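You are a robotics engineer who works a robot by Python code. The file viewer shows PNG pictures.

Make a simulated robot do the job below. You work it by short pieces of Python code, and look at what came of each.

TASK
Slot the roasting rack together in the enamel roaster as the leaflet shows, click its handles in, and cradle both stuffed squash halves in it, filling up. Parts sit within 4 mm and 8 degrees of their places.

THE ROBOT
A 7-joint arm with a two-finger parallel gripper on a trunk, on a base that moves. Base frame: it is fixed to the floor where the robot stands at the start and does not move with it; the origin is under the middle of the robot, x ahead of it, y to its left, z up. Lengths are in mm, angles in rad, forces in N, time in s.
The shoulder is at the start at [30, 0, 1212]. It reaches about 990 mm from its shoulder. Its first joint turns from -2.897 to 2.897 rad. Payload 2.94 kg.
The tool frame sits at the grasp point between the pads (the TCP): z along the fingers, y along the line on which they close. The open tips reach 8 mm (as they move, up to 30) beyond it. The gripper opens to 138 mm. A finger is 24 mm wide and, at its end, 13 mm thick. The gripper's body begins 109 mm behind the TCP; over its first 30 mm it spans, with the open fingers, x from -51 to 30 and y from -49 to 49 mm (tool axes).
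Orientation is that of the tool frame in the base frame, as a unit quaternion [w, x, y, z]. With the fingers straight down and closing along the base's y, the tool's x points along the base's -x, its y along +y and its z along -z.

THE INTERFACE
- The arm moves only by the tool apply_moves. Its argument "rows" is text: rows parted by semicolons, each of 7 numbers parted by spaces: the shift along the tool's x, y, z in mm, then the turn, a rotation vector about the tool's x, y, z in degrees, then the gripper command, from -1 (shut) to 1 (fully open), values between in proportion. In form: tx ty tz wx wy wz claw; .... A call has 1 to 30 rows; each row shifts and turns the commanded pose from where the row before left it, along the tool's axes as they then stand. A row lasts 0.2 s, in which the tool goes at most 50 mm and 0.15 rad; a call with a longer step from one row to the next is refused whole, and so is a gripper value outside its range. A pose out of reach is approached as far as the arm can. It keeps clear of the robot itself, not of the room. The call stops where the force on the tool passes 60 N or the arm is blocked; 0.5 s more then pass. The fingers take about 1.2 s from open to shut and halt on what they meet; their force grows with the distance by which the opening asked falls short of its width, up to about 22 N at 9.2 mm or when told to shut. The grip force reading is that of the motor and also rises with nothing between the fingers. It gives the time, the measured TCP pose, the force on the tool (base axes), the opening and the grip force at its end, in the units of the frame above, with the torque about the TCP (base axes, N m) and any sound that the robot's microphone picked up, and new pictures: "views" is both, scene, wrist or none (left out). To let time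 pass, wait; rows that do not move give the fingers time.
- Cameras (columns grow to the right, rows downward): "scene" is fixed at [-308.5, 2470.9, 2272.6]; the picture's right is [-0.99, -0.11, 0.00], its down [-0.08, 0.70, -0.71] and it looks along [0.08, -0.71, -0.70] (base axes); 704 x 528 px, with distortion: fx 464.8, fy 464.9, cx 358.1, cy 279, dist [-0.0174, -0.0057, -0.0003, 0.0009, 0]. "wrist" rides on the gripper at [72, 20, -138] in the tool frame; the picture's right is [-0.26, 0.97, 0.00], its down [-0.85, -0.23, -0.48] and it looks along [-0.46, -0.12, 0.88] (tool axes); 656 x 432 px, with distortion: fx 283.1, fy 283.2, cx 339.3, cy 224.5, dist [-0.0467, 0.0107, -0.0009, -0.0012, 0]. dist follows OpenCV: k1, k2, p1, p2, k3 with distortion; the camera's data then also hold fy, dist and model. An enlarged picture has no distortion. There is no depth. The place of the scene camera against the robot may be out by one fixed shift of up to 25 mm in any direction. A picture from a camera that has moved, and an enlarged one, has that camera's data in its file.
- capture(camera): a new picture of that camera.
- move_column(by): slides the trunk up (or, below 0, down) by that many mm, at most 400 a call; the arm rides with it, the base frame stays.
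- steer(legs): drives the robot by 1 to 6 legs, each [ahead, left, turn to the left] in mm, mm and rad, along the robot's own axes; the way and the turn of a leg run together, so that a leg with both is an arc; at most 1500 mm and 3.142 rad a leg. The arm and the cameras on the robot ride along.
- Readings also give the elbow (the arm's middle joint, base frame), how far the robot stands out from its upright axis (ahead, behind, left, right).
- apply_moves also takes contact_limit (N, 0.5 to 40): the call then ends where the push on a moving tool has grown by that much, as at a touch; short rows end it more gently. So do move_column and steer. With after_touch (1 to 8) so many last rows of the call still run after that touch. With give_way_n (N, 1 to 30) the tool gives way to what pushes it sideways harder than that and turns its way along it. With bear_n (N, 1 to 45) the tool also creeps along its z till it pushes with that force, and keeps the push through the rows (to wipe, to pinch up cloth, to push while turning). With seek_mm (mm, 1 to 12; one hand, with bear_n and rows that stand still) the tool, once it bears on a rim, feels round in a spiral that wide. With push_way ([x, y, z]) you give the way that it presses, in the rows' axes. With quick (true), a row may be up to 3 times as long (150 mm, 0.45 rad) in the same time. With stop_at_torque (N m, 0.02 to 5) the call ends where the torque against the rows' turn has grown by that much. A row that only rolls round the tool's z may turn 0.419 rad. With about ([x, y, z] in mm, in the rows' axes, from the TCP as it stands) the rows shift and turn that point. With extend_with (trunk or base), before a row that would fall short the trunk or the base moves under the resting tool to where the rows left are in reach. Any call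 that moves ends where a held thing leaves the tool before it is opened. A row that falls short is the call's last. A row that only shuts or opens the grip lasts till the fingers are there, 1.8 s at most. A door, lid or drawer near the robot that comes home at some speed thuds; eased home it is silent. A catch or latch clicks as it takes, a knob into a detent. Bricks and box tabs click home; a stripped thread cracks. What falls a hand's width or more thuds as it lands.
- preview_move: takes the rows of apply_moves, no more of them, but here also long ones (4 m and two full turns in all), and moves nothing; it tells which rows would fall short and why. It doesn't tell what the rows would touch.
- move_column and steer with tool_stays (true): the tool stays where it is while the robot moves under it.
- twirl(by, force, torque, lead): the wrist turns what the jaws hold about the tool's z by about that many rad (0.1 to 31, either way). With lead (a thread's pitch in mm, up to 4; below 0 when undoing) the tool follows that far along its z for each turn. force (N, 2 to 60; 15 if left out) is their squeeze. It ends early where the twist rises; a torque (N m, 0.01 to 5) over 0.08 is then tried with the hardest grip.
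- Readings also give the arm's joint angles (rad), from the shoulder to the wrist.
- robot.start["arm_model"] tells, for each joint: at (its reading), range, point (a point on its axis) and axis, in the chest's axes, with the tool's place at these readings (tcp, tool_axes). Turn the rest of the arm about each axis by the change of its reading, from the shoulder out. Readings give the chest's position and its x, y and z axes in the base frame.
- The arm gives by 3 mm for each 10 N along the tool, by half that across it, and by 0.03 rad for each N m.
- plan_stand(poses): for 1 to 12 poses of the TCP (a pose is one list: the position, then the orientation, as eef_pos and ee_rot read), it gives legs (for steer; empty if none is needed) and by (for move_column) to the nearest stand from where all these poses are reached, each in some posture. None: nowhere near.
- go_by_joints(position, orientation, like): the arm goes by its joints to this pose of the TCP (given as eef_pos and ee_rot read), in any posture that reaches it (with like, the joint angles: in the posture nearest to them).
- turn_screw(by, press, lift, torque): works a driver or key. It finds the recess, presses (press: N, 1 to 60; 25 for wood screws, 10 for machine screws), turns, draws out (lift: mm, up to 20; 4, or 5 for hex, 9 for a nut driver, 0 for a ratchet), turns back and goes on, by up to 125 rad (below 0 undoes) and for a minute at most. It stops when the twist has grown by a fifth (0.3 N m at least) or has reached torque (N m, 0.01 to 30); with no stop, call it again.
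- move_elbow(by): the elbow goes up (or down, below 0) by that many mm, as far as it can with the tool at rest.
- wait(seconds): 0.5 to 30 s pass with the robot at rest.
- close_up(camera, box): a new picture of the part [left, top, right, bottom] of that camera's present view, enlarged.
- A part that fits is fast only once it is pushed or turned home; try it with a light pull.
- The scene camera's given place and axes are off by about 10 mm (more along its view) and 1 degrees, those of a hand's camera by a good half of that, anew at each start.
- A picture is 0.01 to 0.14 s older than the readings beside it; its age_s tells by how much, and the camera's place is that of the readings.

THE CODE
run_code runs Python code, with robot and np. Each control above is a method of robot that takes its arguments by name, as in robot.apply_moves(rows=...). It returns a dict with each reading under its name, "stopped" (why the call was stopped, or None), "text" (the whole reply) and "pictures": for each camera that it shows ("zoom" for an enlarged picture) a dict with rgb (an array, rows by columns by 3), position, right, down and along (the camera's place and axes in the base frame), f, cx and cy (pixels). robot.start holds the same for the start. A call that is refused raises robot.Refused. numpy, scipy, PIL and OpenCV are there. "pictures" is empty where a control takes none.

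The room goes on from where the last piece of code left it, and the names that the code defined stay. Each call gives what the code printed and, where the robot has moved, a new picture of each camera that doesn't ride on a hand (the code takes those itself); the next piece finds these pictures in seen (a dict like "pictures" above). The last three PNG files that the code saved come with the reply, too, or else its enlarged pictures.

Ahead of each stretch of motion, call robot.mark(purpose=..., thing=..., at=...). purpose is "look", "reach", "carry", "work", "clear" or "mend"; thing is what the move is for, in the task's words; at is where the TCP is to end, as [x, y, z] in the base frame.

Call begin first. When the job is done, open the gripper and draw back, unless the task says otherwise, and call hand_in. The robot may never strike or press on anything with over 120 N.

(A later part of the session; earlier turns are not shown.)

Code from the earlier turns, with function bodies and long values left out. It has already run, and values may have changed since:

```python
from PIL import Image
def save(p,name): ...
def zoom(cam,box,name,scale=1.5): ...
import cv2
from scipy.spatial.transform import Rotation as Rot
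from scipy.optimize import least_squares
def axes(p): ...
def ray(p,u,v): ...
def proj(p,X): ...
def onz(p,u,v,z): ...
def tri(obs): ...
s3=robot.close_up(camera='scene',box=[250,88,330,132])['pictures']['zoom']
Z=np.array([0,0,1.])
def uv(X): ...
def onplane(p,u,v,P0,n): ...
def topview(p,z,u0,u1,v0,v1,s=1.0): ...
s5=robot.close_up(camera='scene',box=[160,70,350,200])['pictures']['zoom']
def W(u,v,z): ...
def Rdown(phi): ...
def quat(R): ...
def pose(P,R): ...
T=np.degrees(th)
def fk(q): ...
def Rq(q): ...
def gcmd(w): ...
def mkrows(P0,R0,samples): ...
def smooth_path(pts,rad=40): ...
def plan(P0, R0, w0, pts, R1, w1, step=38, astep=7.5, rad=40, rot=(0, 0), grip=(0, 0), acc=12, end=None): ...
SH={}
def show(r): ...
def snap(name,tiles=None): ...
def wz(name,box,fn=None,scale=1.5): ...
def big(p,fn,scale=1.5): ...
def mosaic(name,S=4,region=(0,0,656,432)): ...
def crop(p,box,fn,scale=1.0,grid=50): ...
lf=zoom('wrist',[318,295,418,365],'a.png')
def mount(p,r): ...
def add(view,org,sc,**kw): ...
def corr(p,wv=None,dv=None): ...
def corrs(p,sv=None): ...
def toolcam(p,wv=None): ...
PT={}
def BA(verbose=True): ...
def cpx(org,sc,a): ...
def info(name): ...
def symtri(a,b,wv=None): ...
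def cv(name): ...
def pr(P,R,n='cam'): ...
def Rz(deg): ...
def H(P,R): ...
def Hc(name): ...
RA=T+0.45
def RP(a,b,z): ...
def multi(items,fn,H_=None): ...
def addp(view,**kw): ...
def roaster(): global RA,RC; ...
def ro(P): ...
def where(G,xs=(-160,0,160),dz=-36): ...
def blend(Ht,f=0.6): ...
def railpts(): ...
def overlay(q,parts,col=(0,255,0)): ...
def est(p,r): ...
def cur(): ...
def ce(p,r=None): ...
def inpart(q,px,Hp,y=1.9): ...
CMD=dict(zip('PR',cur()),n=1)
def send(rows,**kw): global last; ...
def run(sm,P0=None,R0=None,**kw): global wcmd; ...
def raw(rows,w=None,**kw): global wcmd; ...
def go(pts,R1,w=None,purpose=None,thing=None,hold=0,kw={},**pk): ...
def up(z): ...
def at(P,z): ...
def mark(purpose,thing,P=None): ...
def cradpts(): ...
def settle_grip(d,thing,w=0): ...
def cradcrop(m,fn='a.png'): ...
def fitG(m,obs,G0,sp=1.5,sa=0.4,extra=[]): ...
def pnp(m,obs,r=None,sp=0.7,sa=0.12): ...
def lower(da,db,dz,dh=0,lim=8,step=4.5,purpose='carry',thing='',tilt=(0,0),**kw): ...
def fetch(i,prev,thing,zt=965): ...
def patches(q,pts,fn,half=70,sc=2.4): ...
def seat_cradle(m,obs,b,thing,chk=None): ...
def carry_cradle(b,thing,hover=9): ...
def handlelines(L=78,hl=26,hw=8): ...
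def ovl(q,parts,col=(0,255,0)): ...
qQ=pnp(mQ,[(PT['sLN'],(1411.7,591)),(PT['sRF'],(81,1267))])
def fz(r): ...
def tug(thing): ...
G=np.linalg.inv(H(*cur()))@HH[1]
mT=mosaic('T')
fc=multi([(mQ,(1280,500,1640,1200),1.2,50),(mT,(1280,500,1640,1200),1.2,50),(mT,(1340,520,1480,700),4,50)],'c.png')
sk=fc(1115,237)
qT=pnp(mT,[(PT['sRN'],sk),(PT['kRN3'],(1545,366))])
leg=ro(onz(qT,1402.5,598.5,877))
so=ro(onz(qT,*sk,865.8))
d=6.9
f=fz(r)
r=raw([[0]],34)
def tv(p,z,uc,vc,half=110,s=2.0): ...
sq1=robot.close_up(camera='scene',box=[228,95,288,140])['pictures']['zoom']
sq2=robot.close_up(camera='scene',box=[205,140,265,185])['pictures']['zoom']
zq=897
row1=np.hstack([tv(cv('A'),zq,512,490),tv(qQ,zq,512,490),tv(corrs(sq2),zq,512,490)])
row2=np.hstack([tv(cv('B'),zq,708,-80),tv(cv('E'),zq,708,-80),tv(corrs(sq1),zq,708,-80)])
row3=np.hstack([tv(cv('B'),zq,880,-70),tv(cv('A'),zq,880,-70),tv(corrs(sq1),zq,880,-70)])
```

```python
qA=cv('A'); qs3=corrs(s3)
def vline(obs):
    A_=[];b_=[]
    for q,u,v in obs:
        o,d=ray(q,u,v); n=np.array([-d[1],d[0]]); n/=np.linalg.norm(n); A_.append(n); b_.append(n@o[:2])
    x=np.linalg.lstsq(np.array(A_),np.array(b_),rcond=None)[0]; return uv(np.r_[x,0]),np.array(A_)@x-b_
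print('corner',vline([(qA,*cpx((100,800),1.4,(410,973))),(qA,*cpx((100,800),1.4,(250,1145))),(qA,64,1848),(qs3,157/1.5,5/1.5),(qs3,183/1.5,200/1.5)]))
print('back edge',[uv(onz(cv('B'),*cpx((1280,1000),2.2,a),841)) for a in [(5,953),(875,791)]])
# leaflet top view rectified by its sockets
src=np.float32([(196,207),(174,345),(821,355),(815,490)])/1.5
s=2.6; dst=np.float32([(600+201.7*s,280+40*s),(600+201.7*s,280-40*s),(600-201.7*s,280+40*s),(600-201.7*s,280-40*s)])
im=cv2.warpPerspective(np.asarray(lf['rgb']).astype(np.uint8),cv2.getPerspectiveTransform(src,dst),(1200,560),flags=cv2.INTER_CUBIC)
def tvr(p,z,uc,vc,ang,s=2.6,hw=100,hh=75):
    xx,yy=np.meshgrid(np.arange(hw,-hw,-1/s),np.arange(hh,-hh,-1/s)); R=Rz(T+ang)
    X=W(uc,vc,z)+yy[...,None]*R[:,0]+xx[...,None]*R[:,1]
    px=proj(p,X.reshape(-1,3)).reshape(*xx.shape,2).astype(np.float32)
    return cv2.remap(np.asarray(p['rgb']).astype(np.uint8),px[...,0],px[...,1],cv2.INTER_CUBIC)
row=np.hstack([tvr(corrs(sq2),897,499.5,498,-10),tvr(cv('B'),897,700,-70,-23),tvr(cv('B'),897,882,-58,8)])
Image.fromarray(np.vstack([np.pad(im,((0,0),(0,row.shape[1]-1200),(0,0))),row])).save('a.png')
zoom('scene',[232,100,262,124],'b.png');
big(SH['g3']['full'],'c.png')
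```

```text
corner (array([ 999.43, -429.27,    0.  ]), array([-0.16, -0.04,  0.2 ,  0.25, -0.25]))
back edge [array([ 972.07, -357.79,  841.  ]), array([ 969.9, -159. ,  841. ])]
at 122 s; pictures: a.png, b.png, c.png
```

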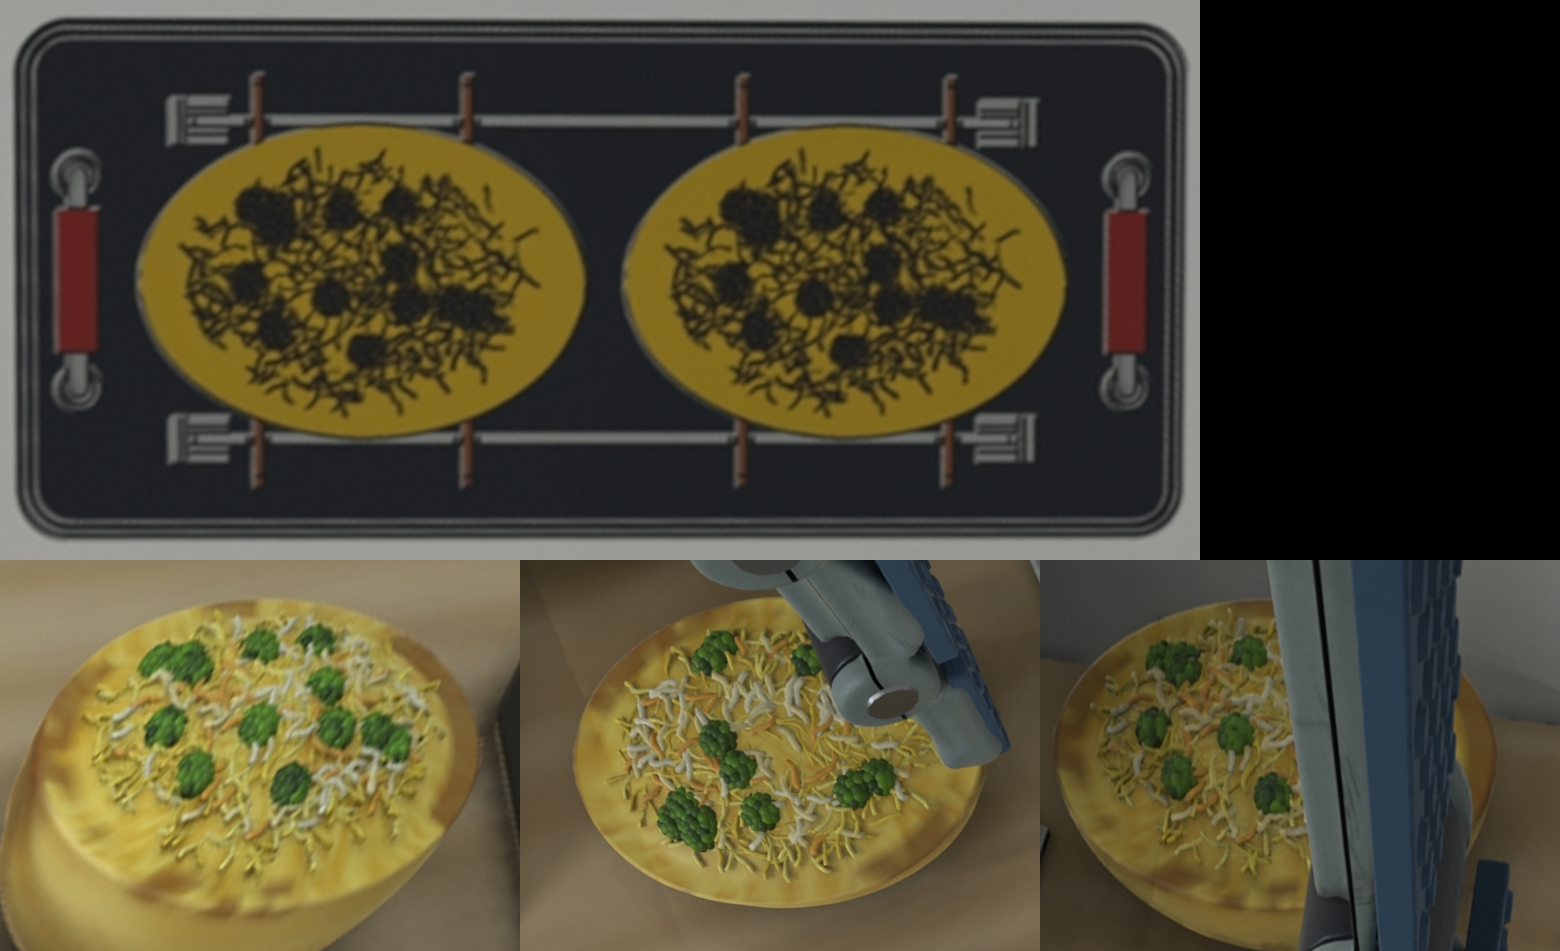

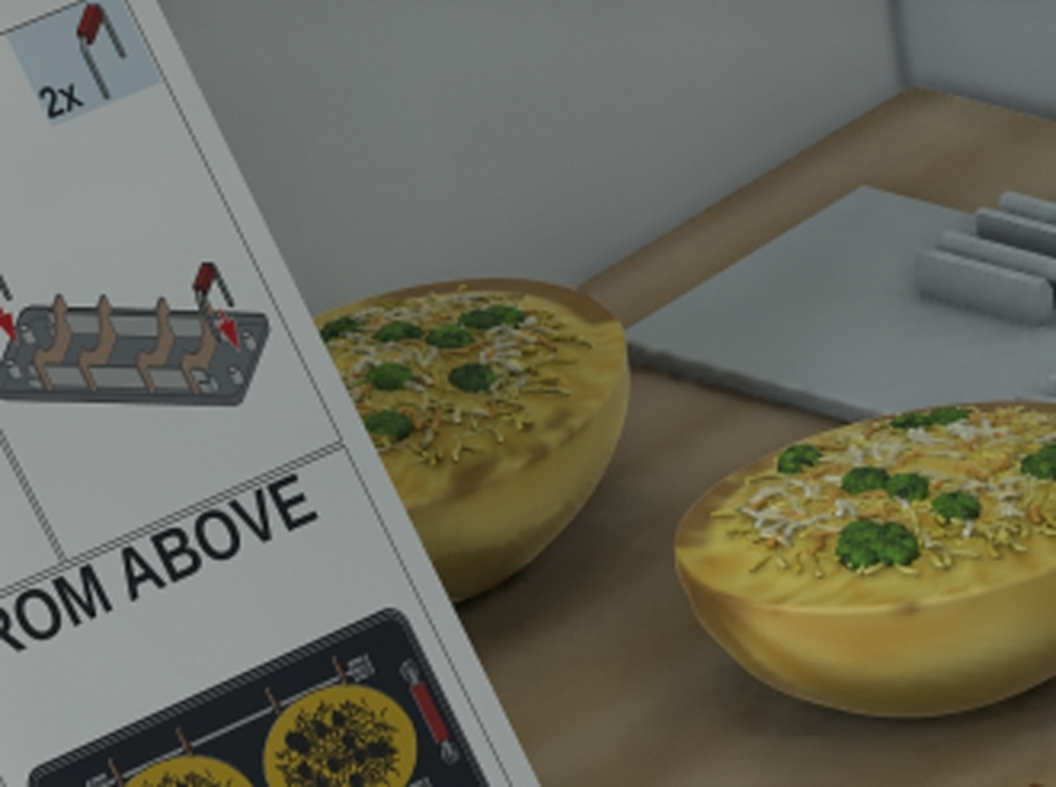

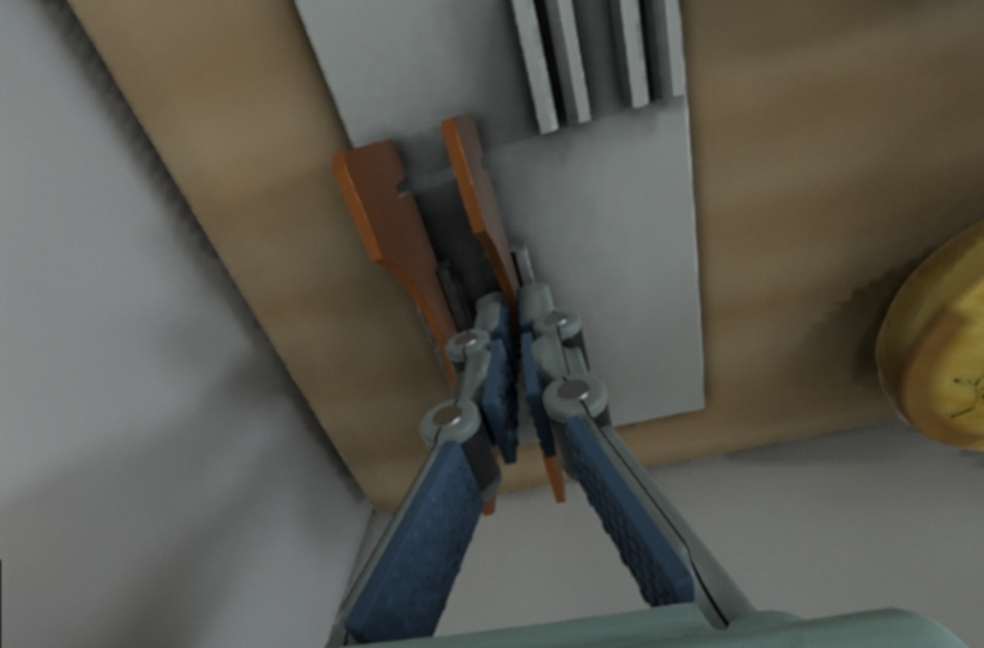

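```python
Pt=W(882,-58,945)
r=go([up(995),at(Pt,990),Pt],Rdown(T+98),138,'reach','far stuffed squash half',rad=[30,35],rot=(55,30),grip=(55,80),acc=11,end=7)
mU=mosaic('U'); qU=ce(mU); big(mU,'a.png',0.5)
sz=zoom('scene',[205,55,295,140],'b.png')
```

```text
20 rows to [882. -58. 945.]
t 126.8 stop None | uvz [882.2  -57.18 942.6 ] head 98.00 tiltUV [ 0.26 -0.01] | F [0.65 0.27 1.3 ] M [ 0.01 -0.03  0.  ] w 138.3 gf 0.0
    joint angles: [-0.129, 1.199, -0.244, 0.763, 0.243, 1.197, -1.765]
    joints allow a turn about the tool's z of: [4.887, -1.396]
est [881.01 -57.78 944.  ] head 97.99 [ 0.24 -0.04]
   err vs cmd [-0.99  0.22 -1.01] [-0.04 -0.24 -0.01]
at 127 s; pictures: scene, a.png, b.png
```

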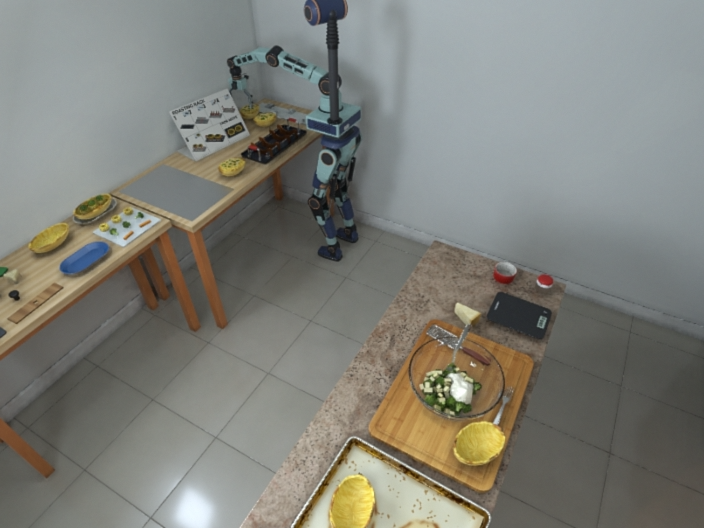

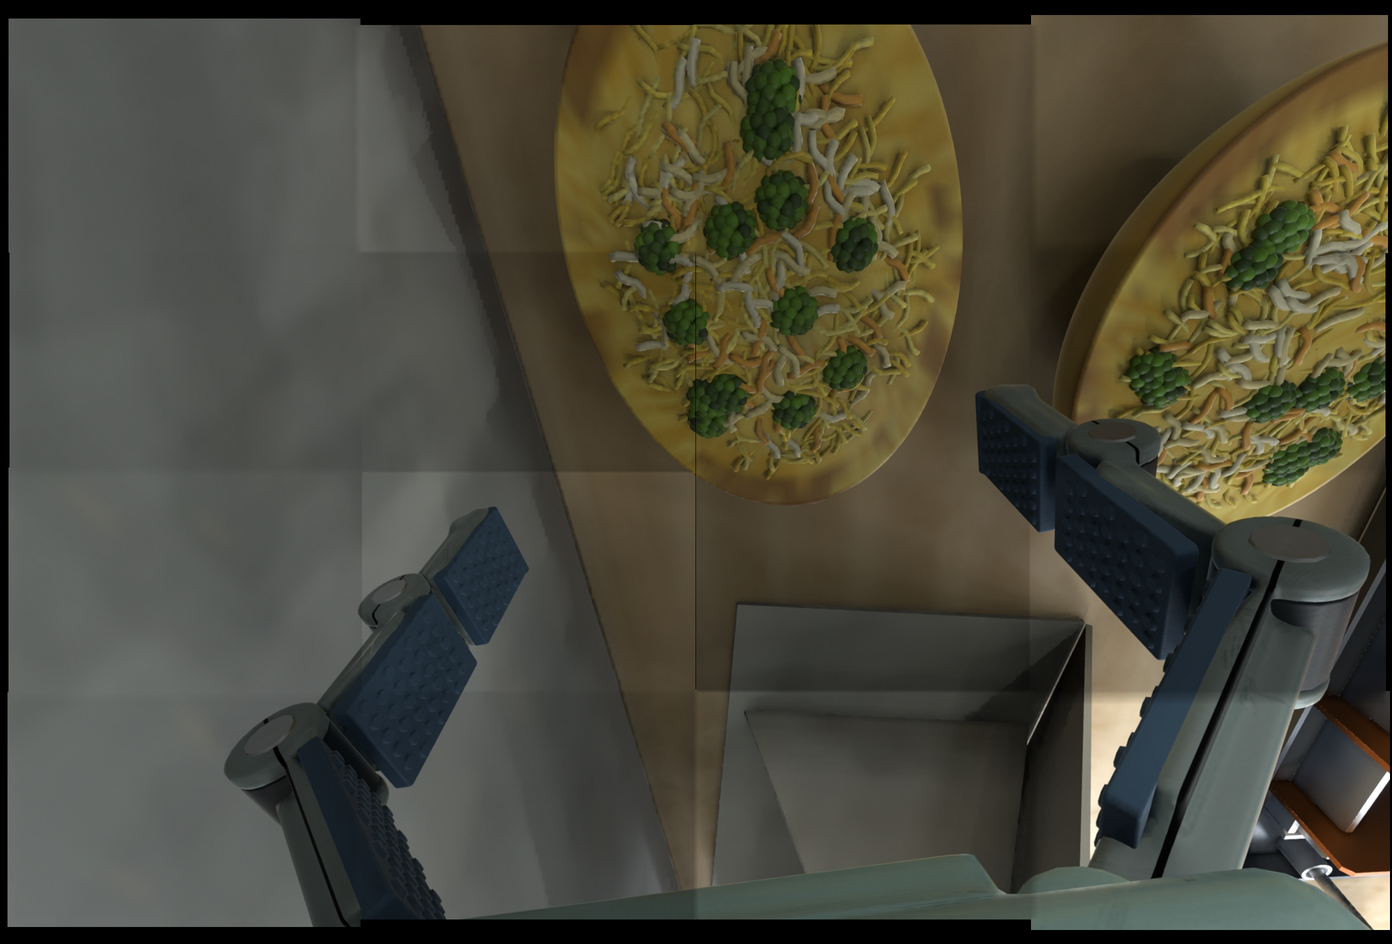

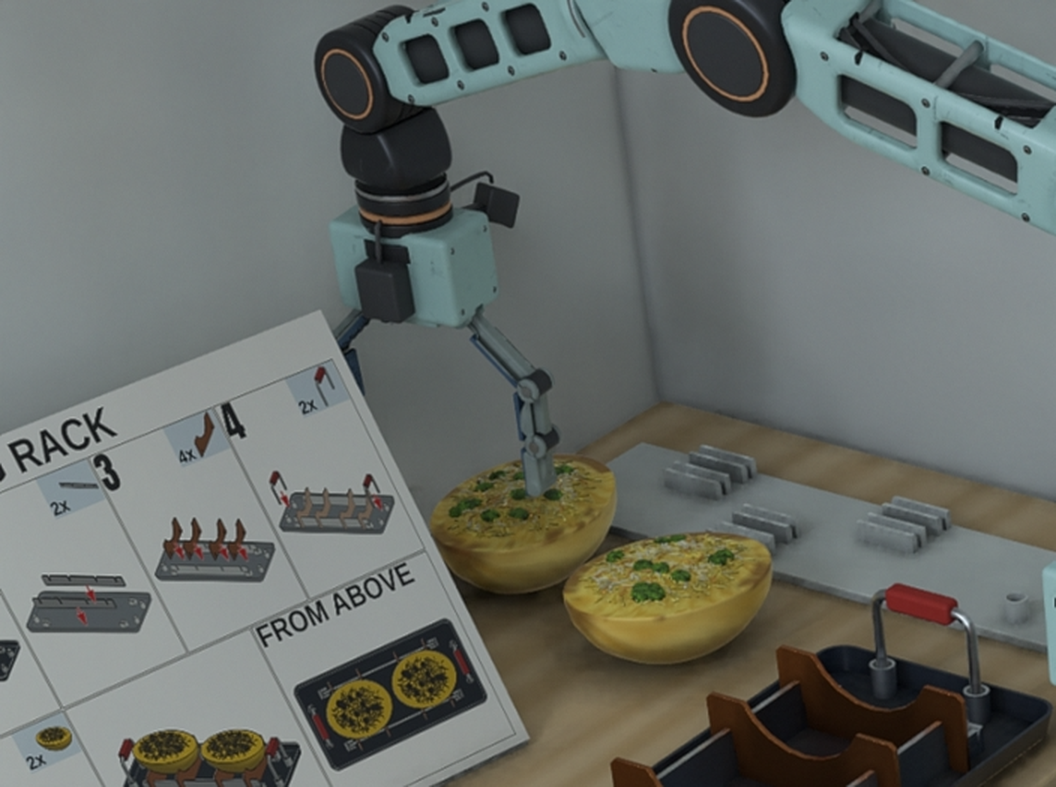

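```python
from scipy.ndimage import map_coordinates,gaussian_filter
def rimpts(Hp,a=85,b=60,ts=None):
    ts=np.linspace(0,2*np.pi,121) if ts is None else ts
    return (Hp@np.c_[a*np.cos(ts),b*np.sin(ts),0*ts,1+0*ts].T).T[:,:3]
def rimedges(q,Hp,ts,rng=25,a=85,b=60):
    lab=cv2.cvtColor(np.asarray(q['rgb']).astype(np.uint8),cv2.COLOR_RGB2LAB).astype(np.float32); B=gaussian_filter(lab[...,2],1.2); L=lab[...,0]
    p=proj(q,rimpts(Hp,a,b,ts)); p2=proj(q,rimpts(Hp,a,b,ts+1e-3)); t=p2-p; n=np.c_[t[:,1],-t[:,0]]; n/=np.linalg.norm(n,axis=1)[:,None]
    c=proj(q,Hp[:3,3]); n*=np.sign(((p-c)*n).sum(1))[:,None]; out=[]; s=np.arange(-rng,rng+.1,.5)
    for pi,ni in zip(p,n):
        xy=pi+s[:,None]*ni
        if map_coordinates(L,[xy[:,1],xy[:,0]],order=1).min()<5: continue
        v=map_coordinates(B,[xy[:,1],xy[:,0]],order=1); g=-np.gradient(v); j=g.argmax()
        if g[j]>0.5: out.append(xy[j])
    return np.array(out)
def Hsq(x): return H(W(*x[:3]),Rz(T+90+x[3])@Rot.from_rotvec(np.radians([x[4],x[5],0])).as_matrix())
def fitrim(views,x0,sig,ab=(85,60),sab=1.0):
    rays=[np.array([ray(q,*p)[1] for p in e]) for q,e in views]
    def res(x):
        Hi=np.linalg.inv(Hsq(x)); out=[(x[:6]-x0)/sig*0.4,(x[6:]-ab)/sab*0.4]
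        for (q,e),d in zip(views,rays):
            o=(Hi@np.r_[q['position'],1])[:3]; dd=d@Hi[:3,:3].T; X=o+dd*(-o[2]/dd[:,2])[:,None]
            rr=np.hypot(X[:,0]/x[6],X[:,1]/x[7]); out.append((1-1/rr)*np.hypot(X[:,0],X[:,1]))
        return np.concatenate(out)
    s=least_squares(res,np.r_[x0,ab],loss='cauchy',f_scale=0.6); print('fit',s.x,'med',np.median(np.abs(s.fun[8:])),'n',len(s.fun)-8,'inl',(np.abs(s.fun[8:])<1).sum()); return s.x
x0=np.array([882,-58,897,8,0,0.]); ts=np.linspace(0,2*np.pi,120,endpoint=False)
eU=rimedges(qU,Hsq(x0),ts); eB=rimedges(cv('B'),Hsq(x0),np.radians(np.arange(-85,0,3)),12)
xC=fitrim([(qU,eU),(cv('B'),eB)],x0,np.array([10,10,3,10,.2,.2]))
def drawrim(q,Hp,e=None,ab=(85,60)):
    im=q['rgb'].copy(); cv2.polylines(im,[np.round(proj(q,rimpts(Hp,*ab))*16).astype(np.int32)],True,(0,255,0),1,cv2.LINE_AA,4)
    if e is not None:
        for p in e: cv2.circle(im,(int(p[0]),int(p[1])),2,(255,0,0),-1)
    return dict(q,rgb=im)
multi([(drawrim(qU,Hsq(xC),eU,xC[6:]),(1050,40,2000,1060),0.9,100),(drawrim(cv('B'),Hsq(xC),eB,xC[6:]),(1700,1050,2230,1420),1,100)],'a.png')
print('tip',symtri((496*2,508*2),(976*2,394*2)),'pad top',symtri((484*2,645*2),(1040*2,531*2)),'knuckle',symtri((268*2,736*2),(1290*2,545*2)))
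```

```text
fit [883.67 -54.64 895.23   2.19   0.07  -0.11  88.3   60.04] med 0.985067453206225 n 58 inl 29
tip [ 11.73 -69.     7.14] pad top [ -9.61 -69.42 -27.11] knuckle [ 13.74 -82.82 -69.51]
at 127 s; pictures: a.png
```

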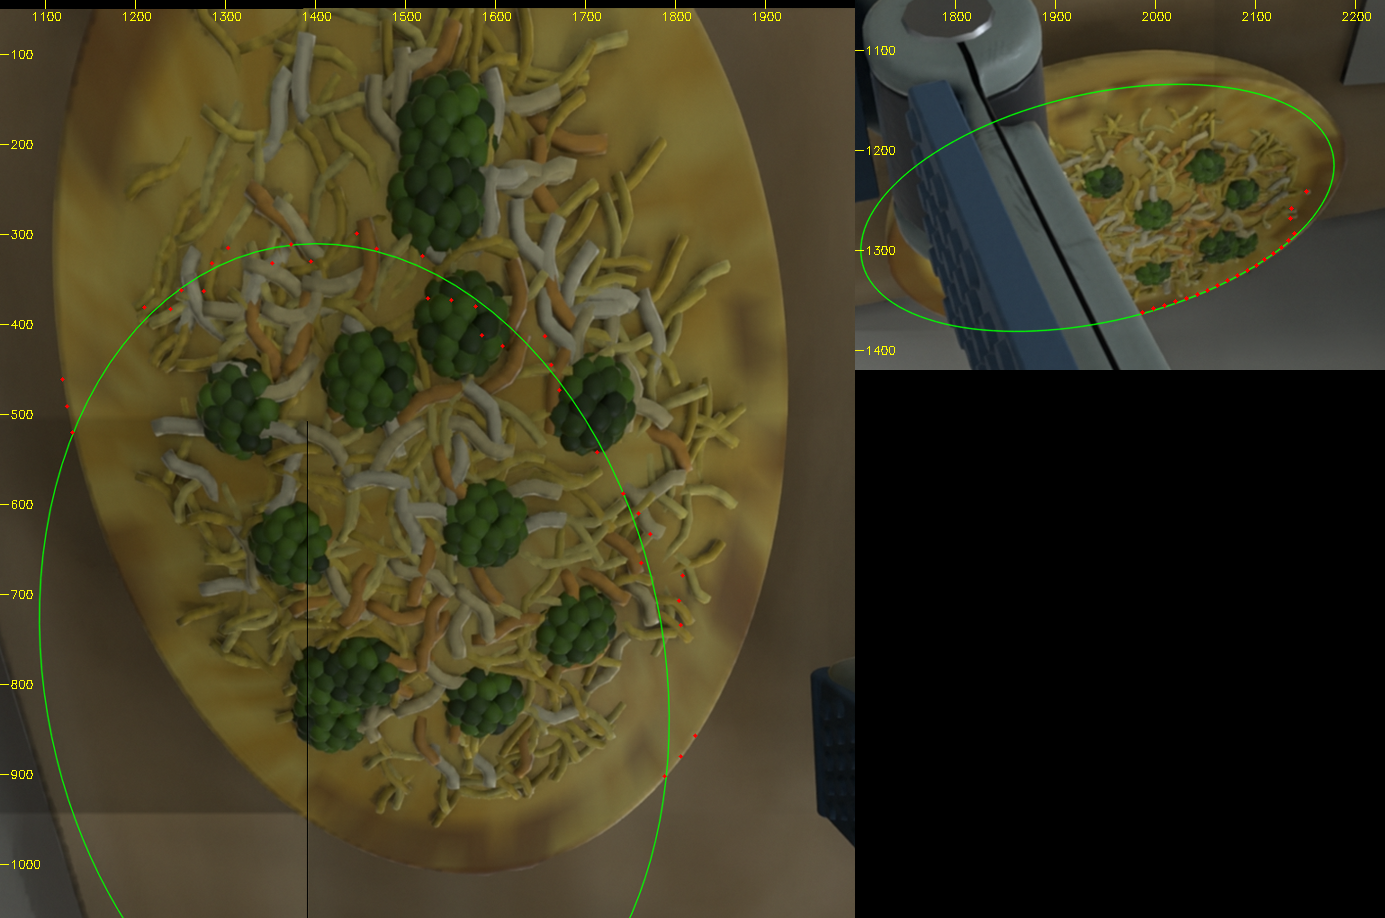

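```python
n1=robot.close_up(camera='scene',box=[228,95,288,140])['pictures']['zoom']
n5=robot.close_up(camera='scene',box=[160,70,350,200])['pictures']['zoom']
Image.fromarray(np.vstack([np.hstack([sq1['rgb'],n1['rgb']]),np.hstack([s5['rgb'],n5['rgb']])]).astype(np.uint8)).save('b.png')
hand=np.array([(572,30),(555,180),(575,300),(620,398),(700,477),(790,504),(880,462),(940,362),(963,235),(945,110),(913,30)])*2.
xC=fitrim([(qU,hand)],np.array([860,-115,897,8,0,0.]),np.array([50,50,.5,30,.2,.2]))
eU=rimedges(qU,Hsq(xC),ts,10)
xC=fitrim([(qU,eU)],np.r_[xC[:2],897,xC[3],0,0],np.array([10,10,1,10,.2,.2]))
f2=robot.capture(camera='wrist')['pictures']['wrist']
print('shift since',cv2.phaseCorrelate(*[np.asarray(p['rgb'])[0:230,260:470].astype(np.float32).mean(2) for p in (SH['U']['full'],f2)]))
multi([(drawrim(qU,Hsq(xC),eU,xC[6:]),(1050,40,2000,1060),0.8,100),(drawrim(corrs(dict(n1,rgb=np.asarray(n1['rgb']).astype(np.uint8))),Hsq(xC),None,xC[6:]),(100,50,500,350),1.8,100)],'a.png');
```

```text
fit [ 865.97 -111.26  896.88    7.     -0.      0.     84.28   58.67] med 0.2604355448605842 n 11 inl 11
fit [ 865.56 -110.96  896.6     7.76   -0.      0.     84.61   58.76] med 0.05751123980917044 n 81 inl 81
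shift since ((0.00031388534304710447, 0.013319565449094739), 0.9680513193577895)
at 127 s; pictures: b.png, a.png
```

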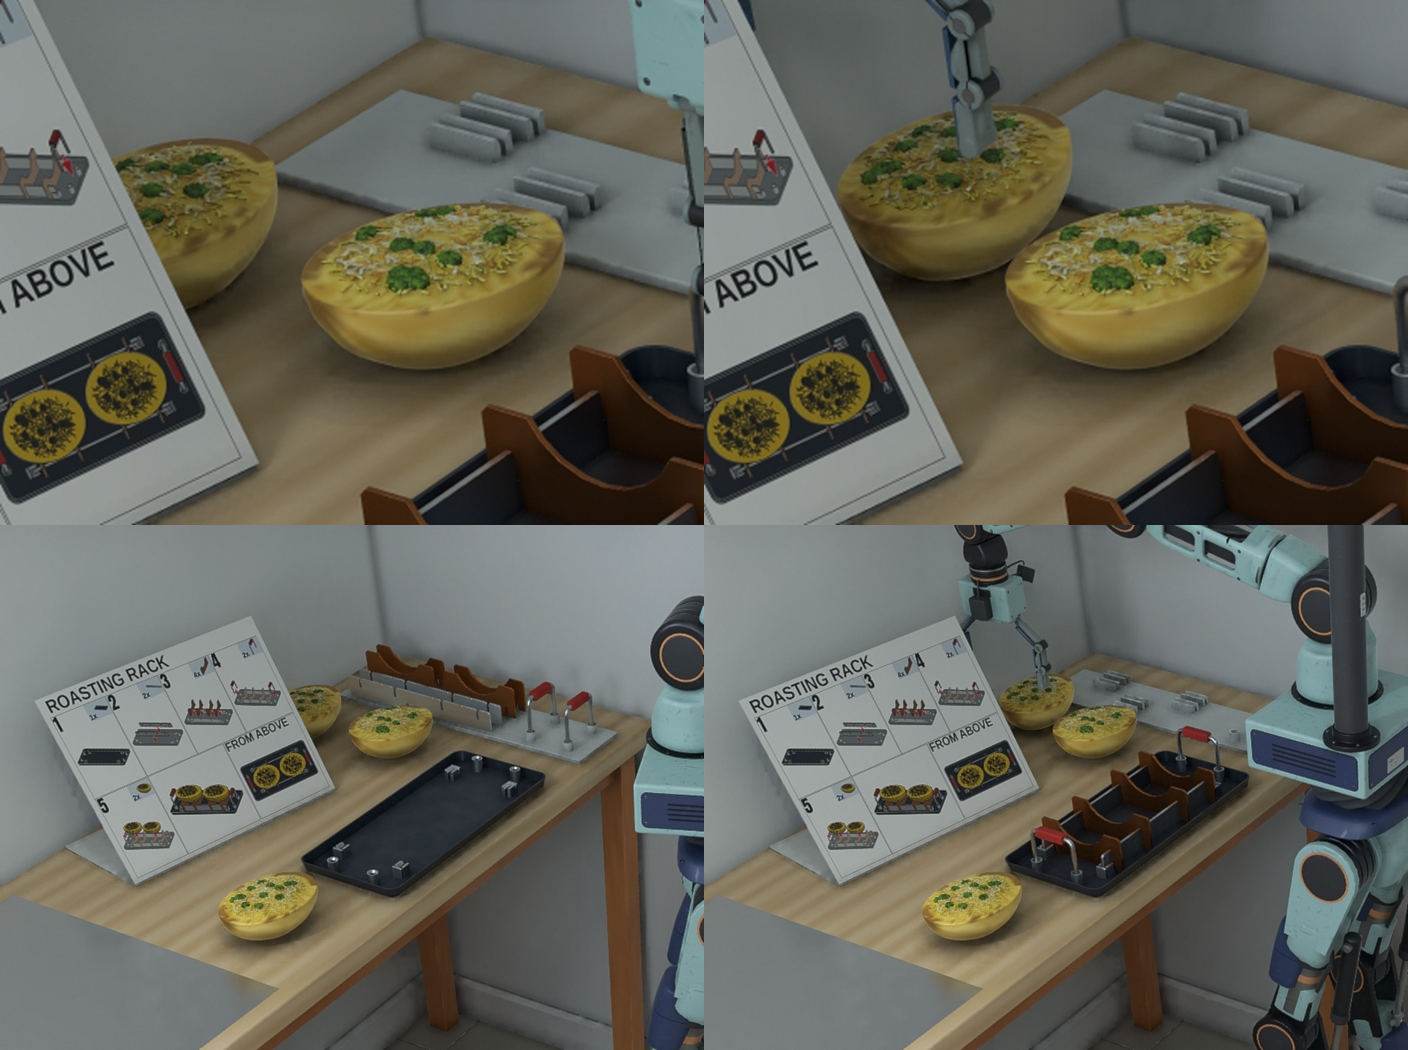

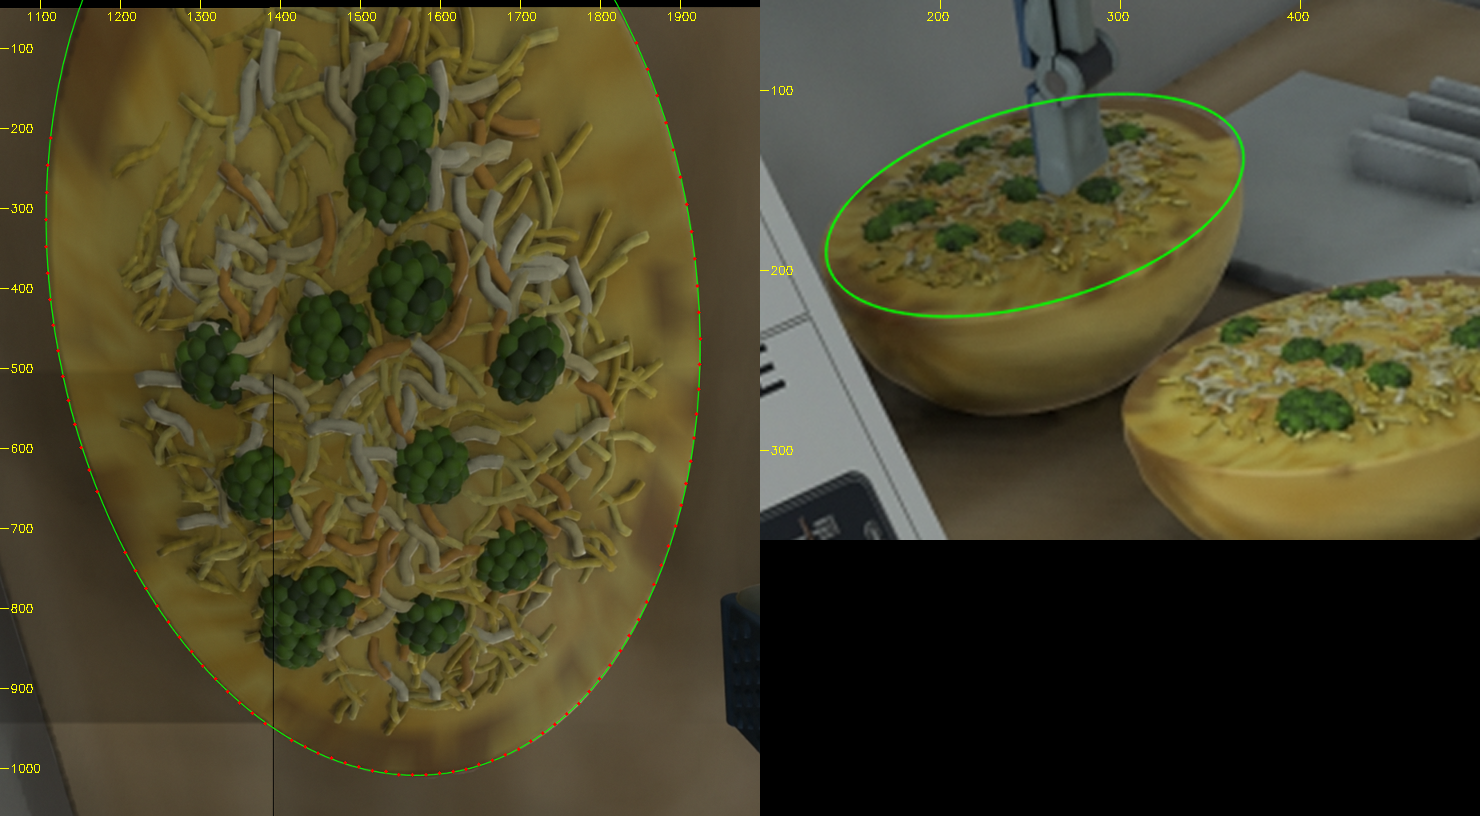

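```python
qn1=corrs(dict(n1,rgb=np.asarray(n1['rgb']).astype(np.uint8)))
es=np.array([cpx((100,50),1.8,(x-760,y)) for x,y in [(1200,108),(1160,100),(1120,100),(1000,120),(930,149),(870,190),(835,230)]])
xC=fitrim([(qU,eU),(qn1,es)],np.r_[xC[:2],894,xC[3],0,0],np.array([10,10,4,10,.2,.2]),sab=0.7)
assert 890<xC[2]<898
Pt=W(xC[0],xC[1],xC[2]+2)
r=go([at(Pt,938),Pt],Rdown(T+90+xC[3]),138,'reach','far stuffed squash half',rad=18,rot=(0,45),acc=9,end=6)
P,R=cur(); print('left to go',uv(Pt-P)); assert r['stopped'] is None and np.linalg.norm(r['contact_force'])<4
mV=mosaic('V',region=(164,0,492,432)); qV=ce(mV)
eV=rimedges(qV,Hsq(xC),ts,20); xV=fitrim([(qV,eV)],xC[:6],np.array([10,10,1,10,.2,.2]),ab=xC[6:],sab=0.5)
crop(drawrim(qV,Hsq(xV),eV,xV[6:]),(730,200,2050,1500),'a.png',0.8,100); print('centre in tool',(np.linalg.inv(H(qV['Ptool'],qV['Rtool']))@Hsq(xV))[:3,3])
```

```text
fit [ 865.44 -110.4   893.68    7.74    0.14    0.35   86.17   59.67] med 0.07463297120770918 n 88 inl 86
7 rows to [ 865.44 -110.4   895.68]
t 128.7 stop None | uvz [ 864.86 -111.59  896.5 ] head 97.75 tiltUV [ 0.1  -0.06] | F [-0.12  0.28  0.  ] M [-0.05  0.01 -0.01] w 138.3 gf 0.0
    joint angles: [-0.072, 1.21, -0.258, 0.894, 0.278, 1.066, -1.868]
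    joints allow a turn about the tool's z of: [5.061, -1.396]
est [ 864.65 -110.72  897.39] head 97.72 [0.06 0.01]
   err vs cmd [-0.79 -0.31  1.71] [ 0.01 -0.06 -0.01]
left to go [ 0.79  0.31 -1.71]
fit [ 865.53 -109.14  894.23    7.78    0.13    0.33   86.26   59.74] med 0.10261790525712988 n 111 inl 111
centre in tool [-1.44 -1.08  3.16]
at 129 s; pictures: scene, a.png
```

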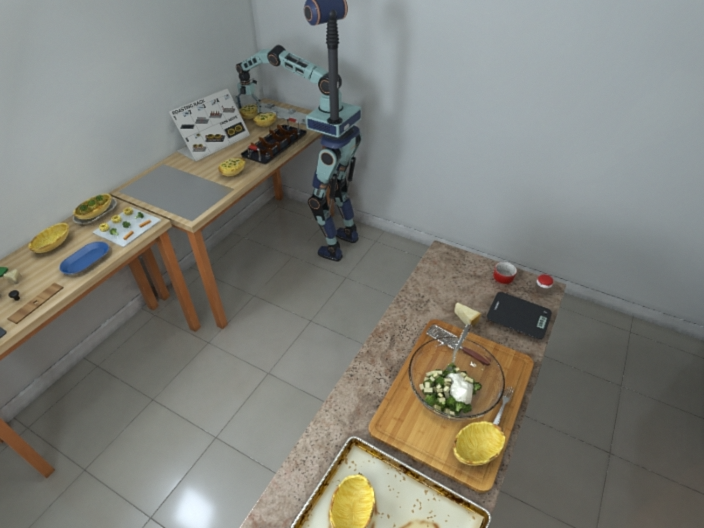

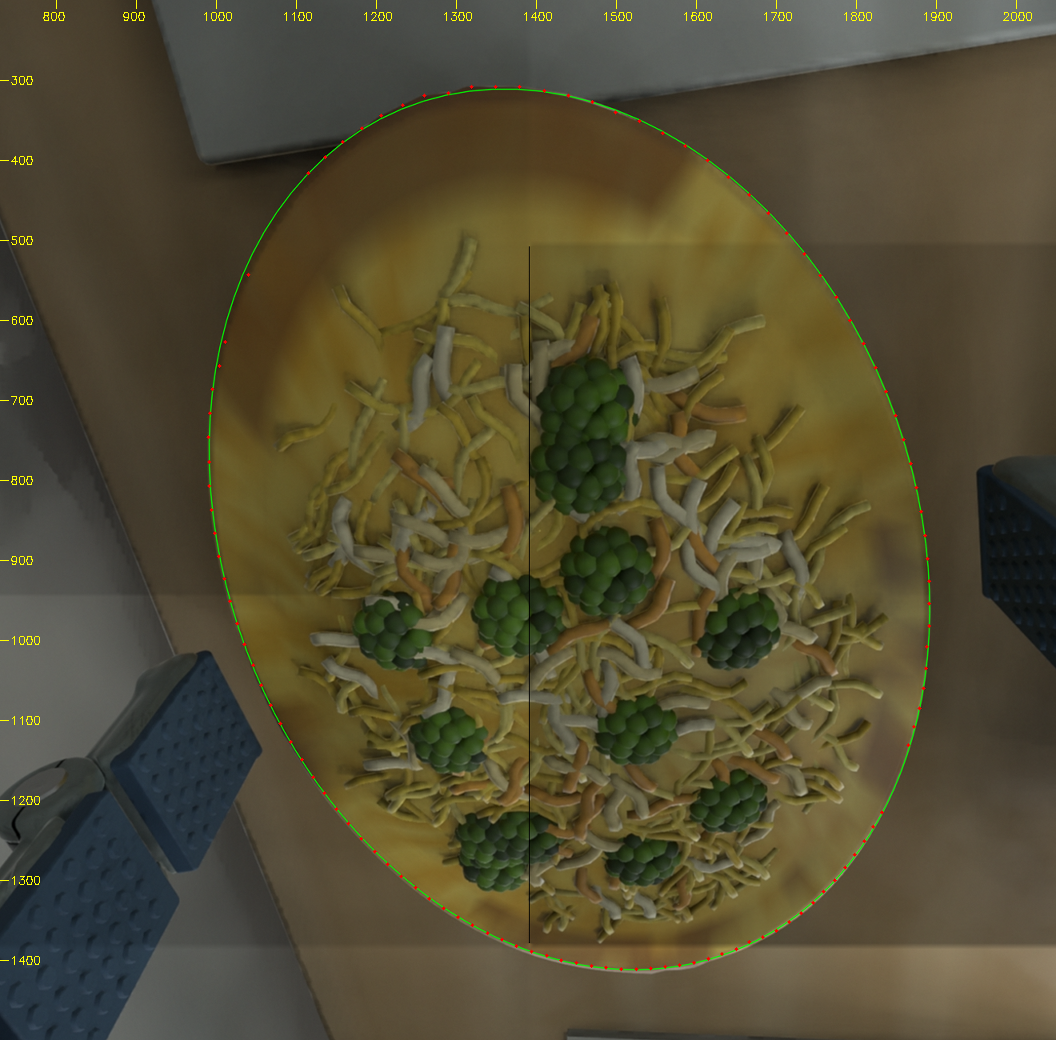

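```python
P=CMD['P']+W(0.8,1.3,-3); mark('reach','far stuffed squash half',P)
r=run([(P,CMD['R'],128),(P,CMD['R'],108)])
mW=mosaic('W',region=(164,0,492,432)); qW=ce(mW)
eW=rimedges(qW,Hsq(xV),ts,20); xW=fitrim([(qW,eW)],xV[:6],np.array([10,10,1,10,1,1]),ab=xV[6:],sab=0.3)
crop(drawrim(qW,Hsq(xW),eW,xW[6:]),(730,200,2050,1500),'a.png',0.8,100); G=np.linalg.inv(H(qW['Ptool'],qW['Rtool']))@Hsq(xW); print('centre in tool',G[:3,3])
zoom('scene',[230,85,280,125],'b.png');
```

```text
t 130.1 stop None | uvz [ 867.27 -110.36  893.9 ] head 97.75 tiltUV [ 0.1  -0.06] | F [ 0.15 -0.37  0.1 ] M [-0.02 -0.02  0.  ] w 119.0 gf 22.4
    joint angles: [-0.072, 1.218, -0.257, 0.883, 0.276, 1.065, -1.864]
    joints allow a turn about the tool's z of: [5.061, -1.396]
est [ 865.97 -110.13  894.48] head 97.75 [ 0.12 -0.02]
   err vs cmd [ 0.12 -0.87  0.94] [-0.02 -0.11  0.02]
fit [ 866.01 -109.7   894.68    7.75    0.04    0.41   86.23   59.84] med 0.0889368868277699 n 106 inl 105
centre in tool [-0.42 -0.09 -0.2 ]
at 130 s; pictures: scene, a.png, b.png
```

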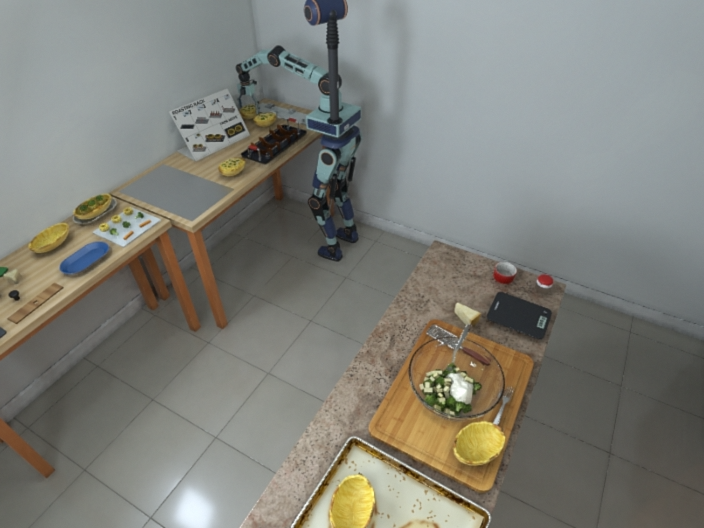

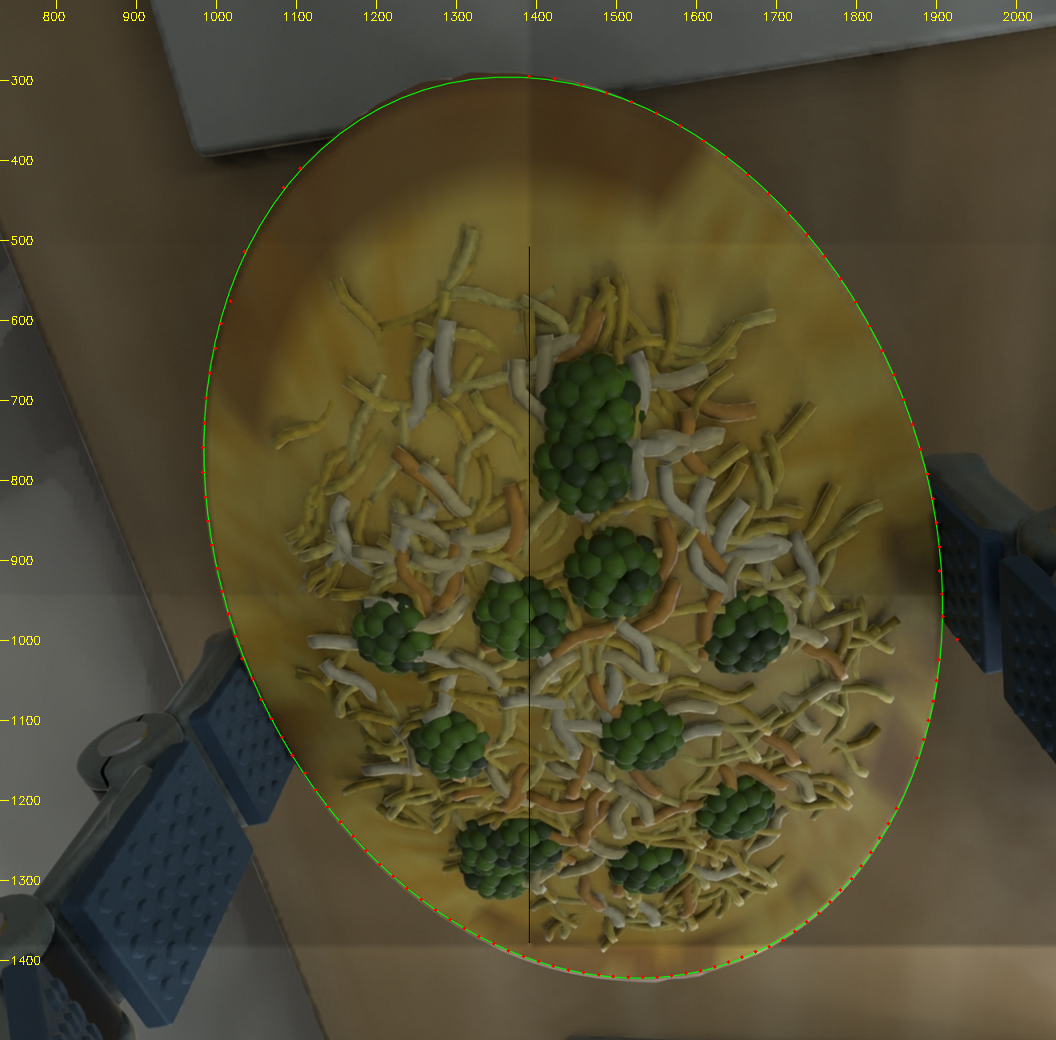

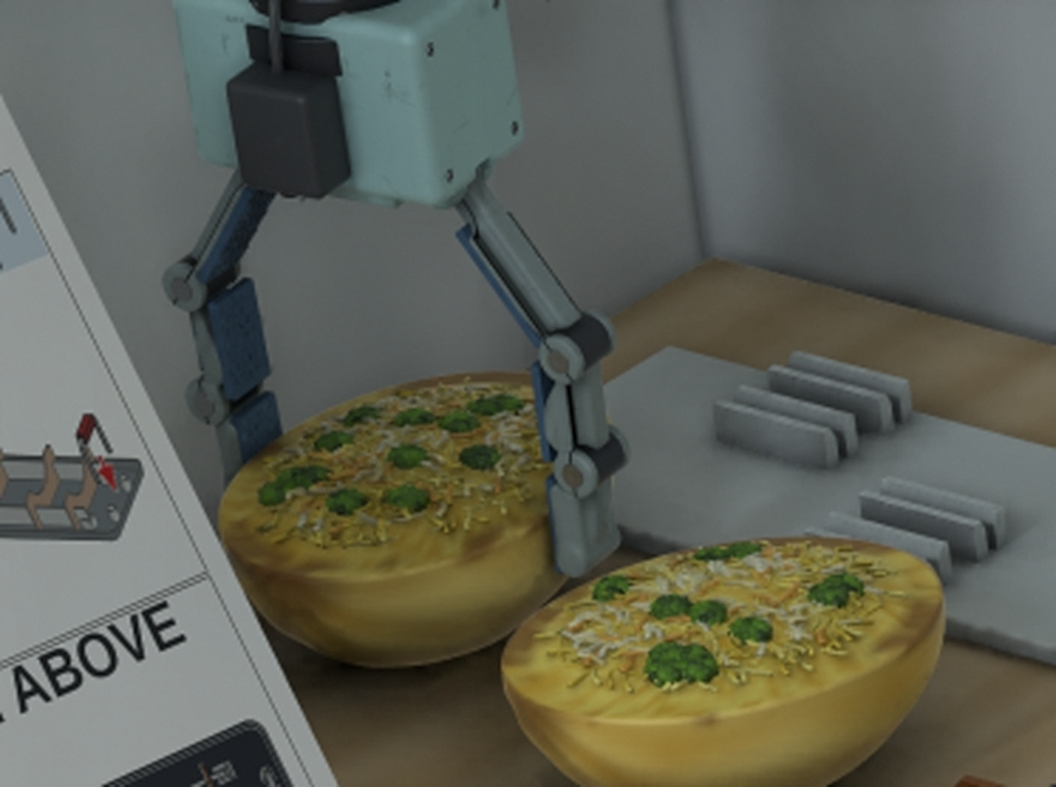

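```python
G=np.linalg.inv(H(qW['Ptool'],qW['Rtool']))@Hsq(np.r_[xW[:4],0,0])
Ht=H(RP(0.3,-93,935),Rz(RA+90))@np.linalg.inv(G); Pt=Ht[:3,3]
r=go([up(997),at(Pt,997),Pt],Ht[:3,:3],108,'carry','far stuffed squash half',rad=[25,30],rot=(90,50),acc=7,end=6,step=32)
mX=mosaic('X'); qX=ce(mX); big(mX,'a.png',0.5)
sz=zoom('scene',[240,105,310,165],'b.png')
print(ro((H(*cur())@G)[:3,3]))
print('shift',cv2.phaseCorrelate(*[np.asarray(p['rgb'])[650:1300,1150:1800].astype(np.float32).mean(2) for p in (mW,mX)]))
```

```text
22 rows to [487.43  24.58 934.8 ]
t 134.8 stop None | uvz [488.89  25.87 934.5 ] head 90.52 tiltUV [ 0.1  -0.06] | F [ 0.48 -0.12 -4.7 ] M [-0.01  0.04  0.  ] w 119.0 gf 21.7
    joint angles: [-0.578, 0.414, -0.237, 2.433, 0.309, 0.316, -1.518]
    joints allow a turn about the tool's z of: [5.411, -2.967]
est [488.41  24.93 935.66] head 90.53 [0.12 0.02]
   err vs cmd [0.98 0.34 0.84] [0.05 0.   0.06]
[  1.28 -92.66 935.86]
shift ((0.3417725230719384, 0.18153751786422845), 0.7860108774862826)
at 135 s; pictures: scene, a.png, b.png
```

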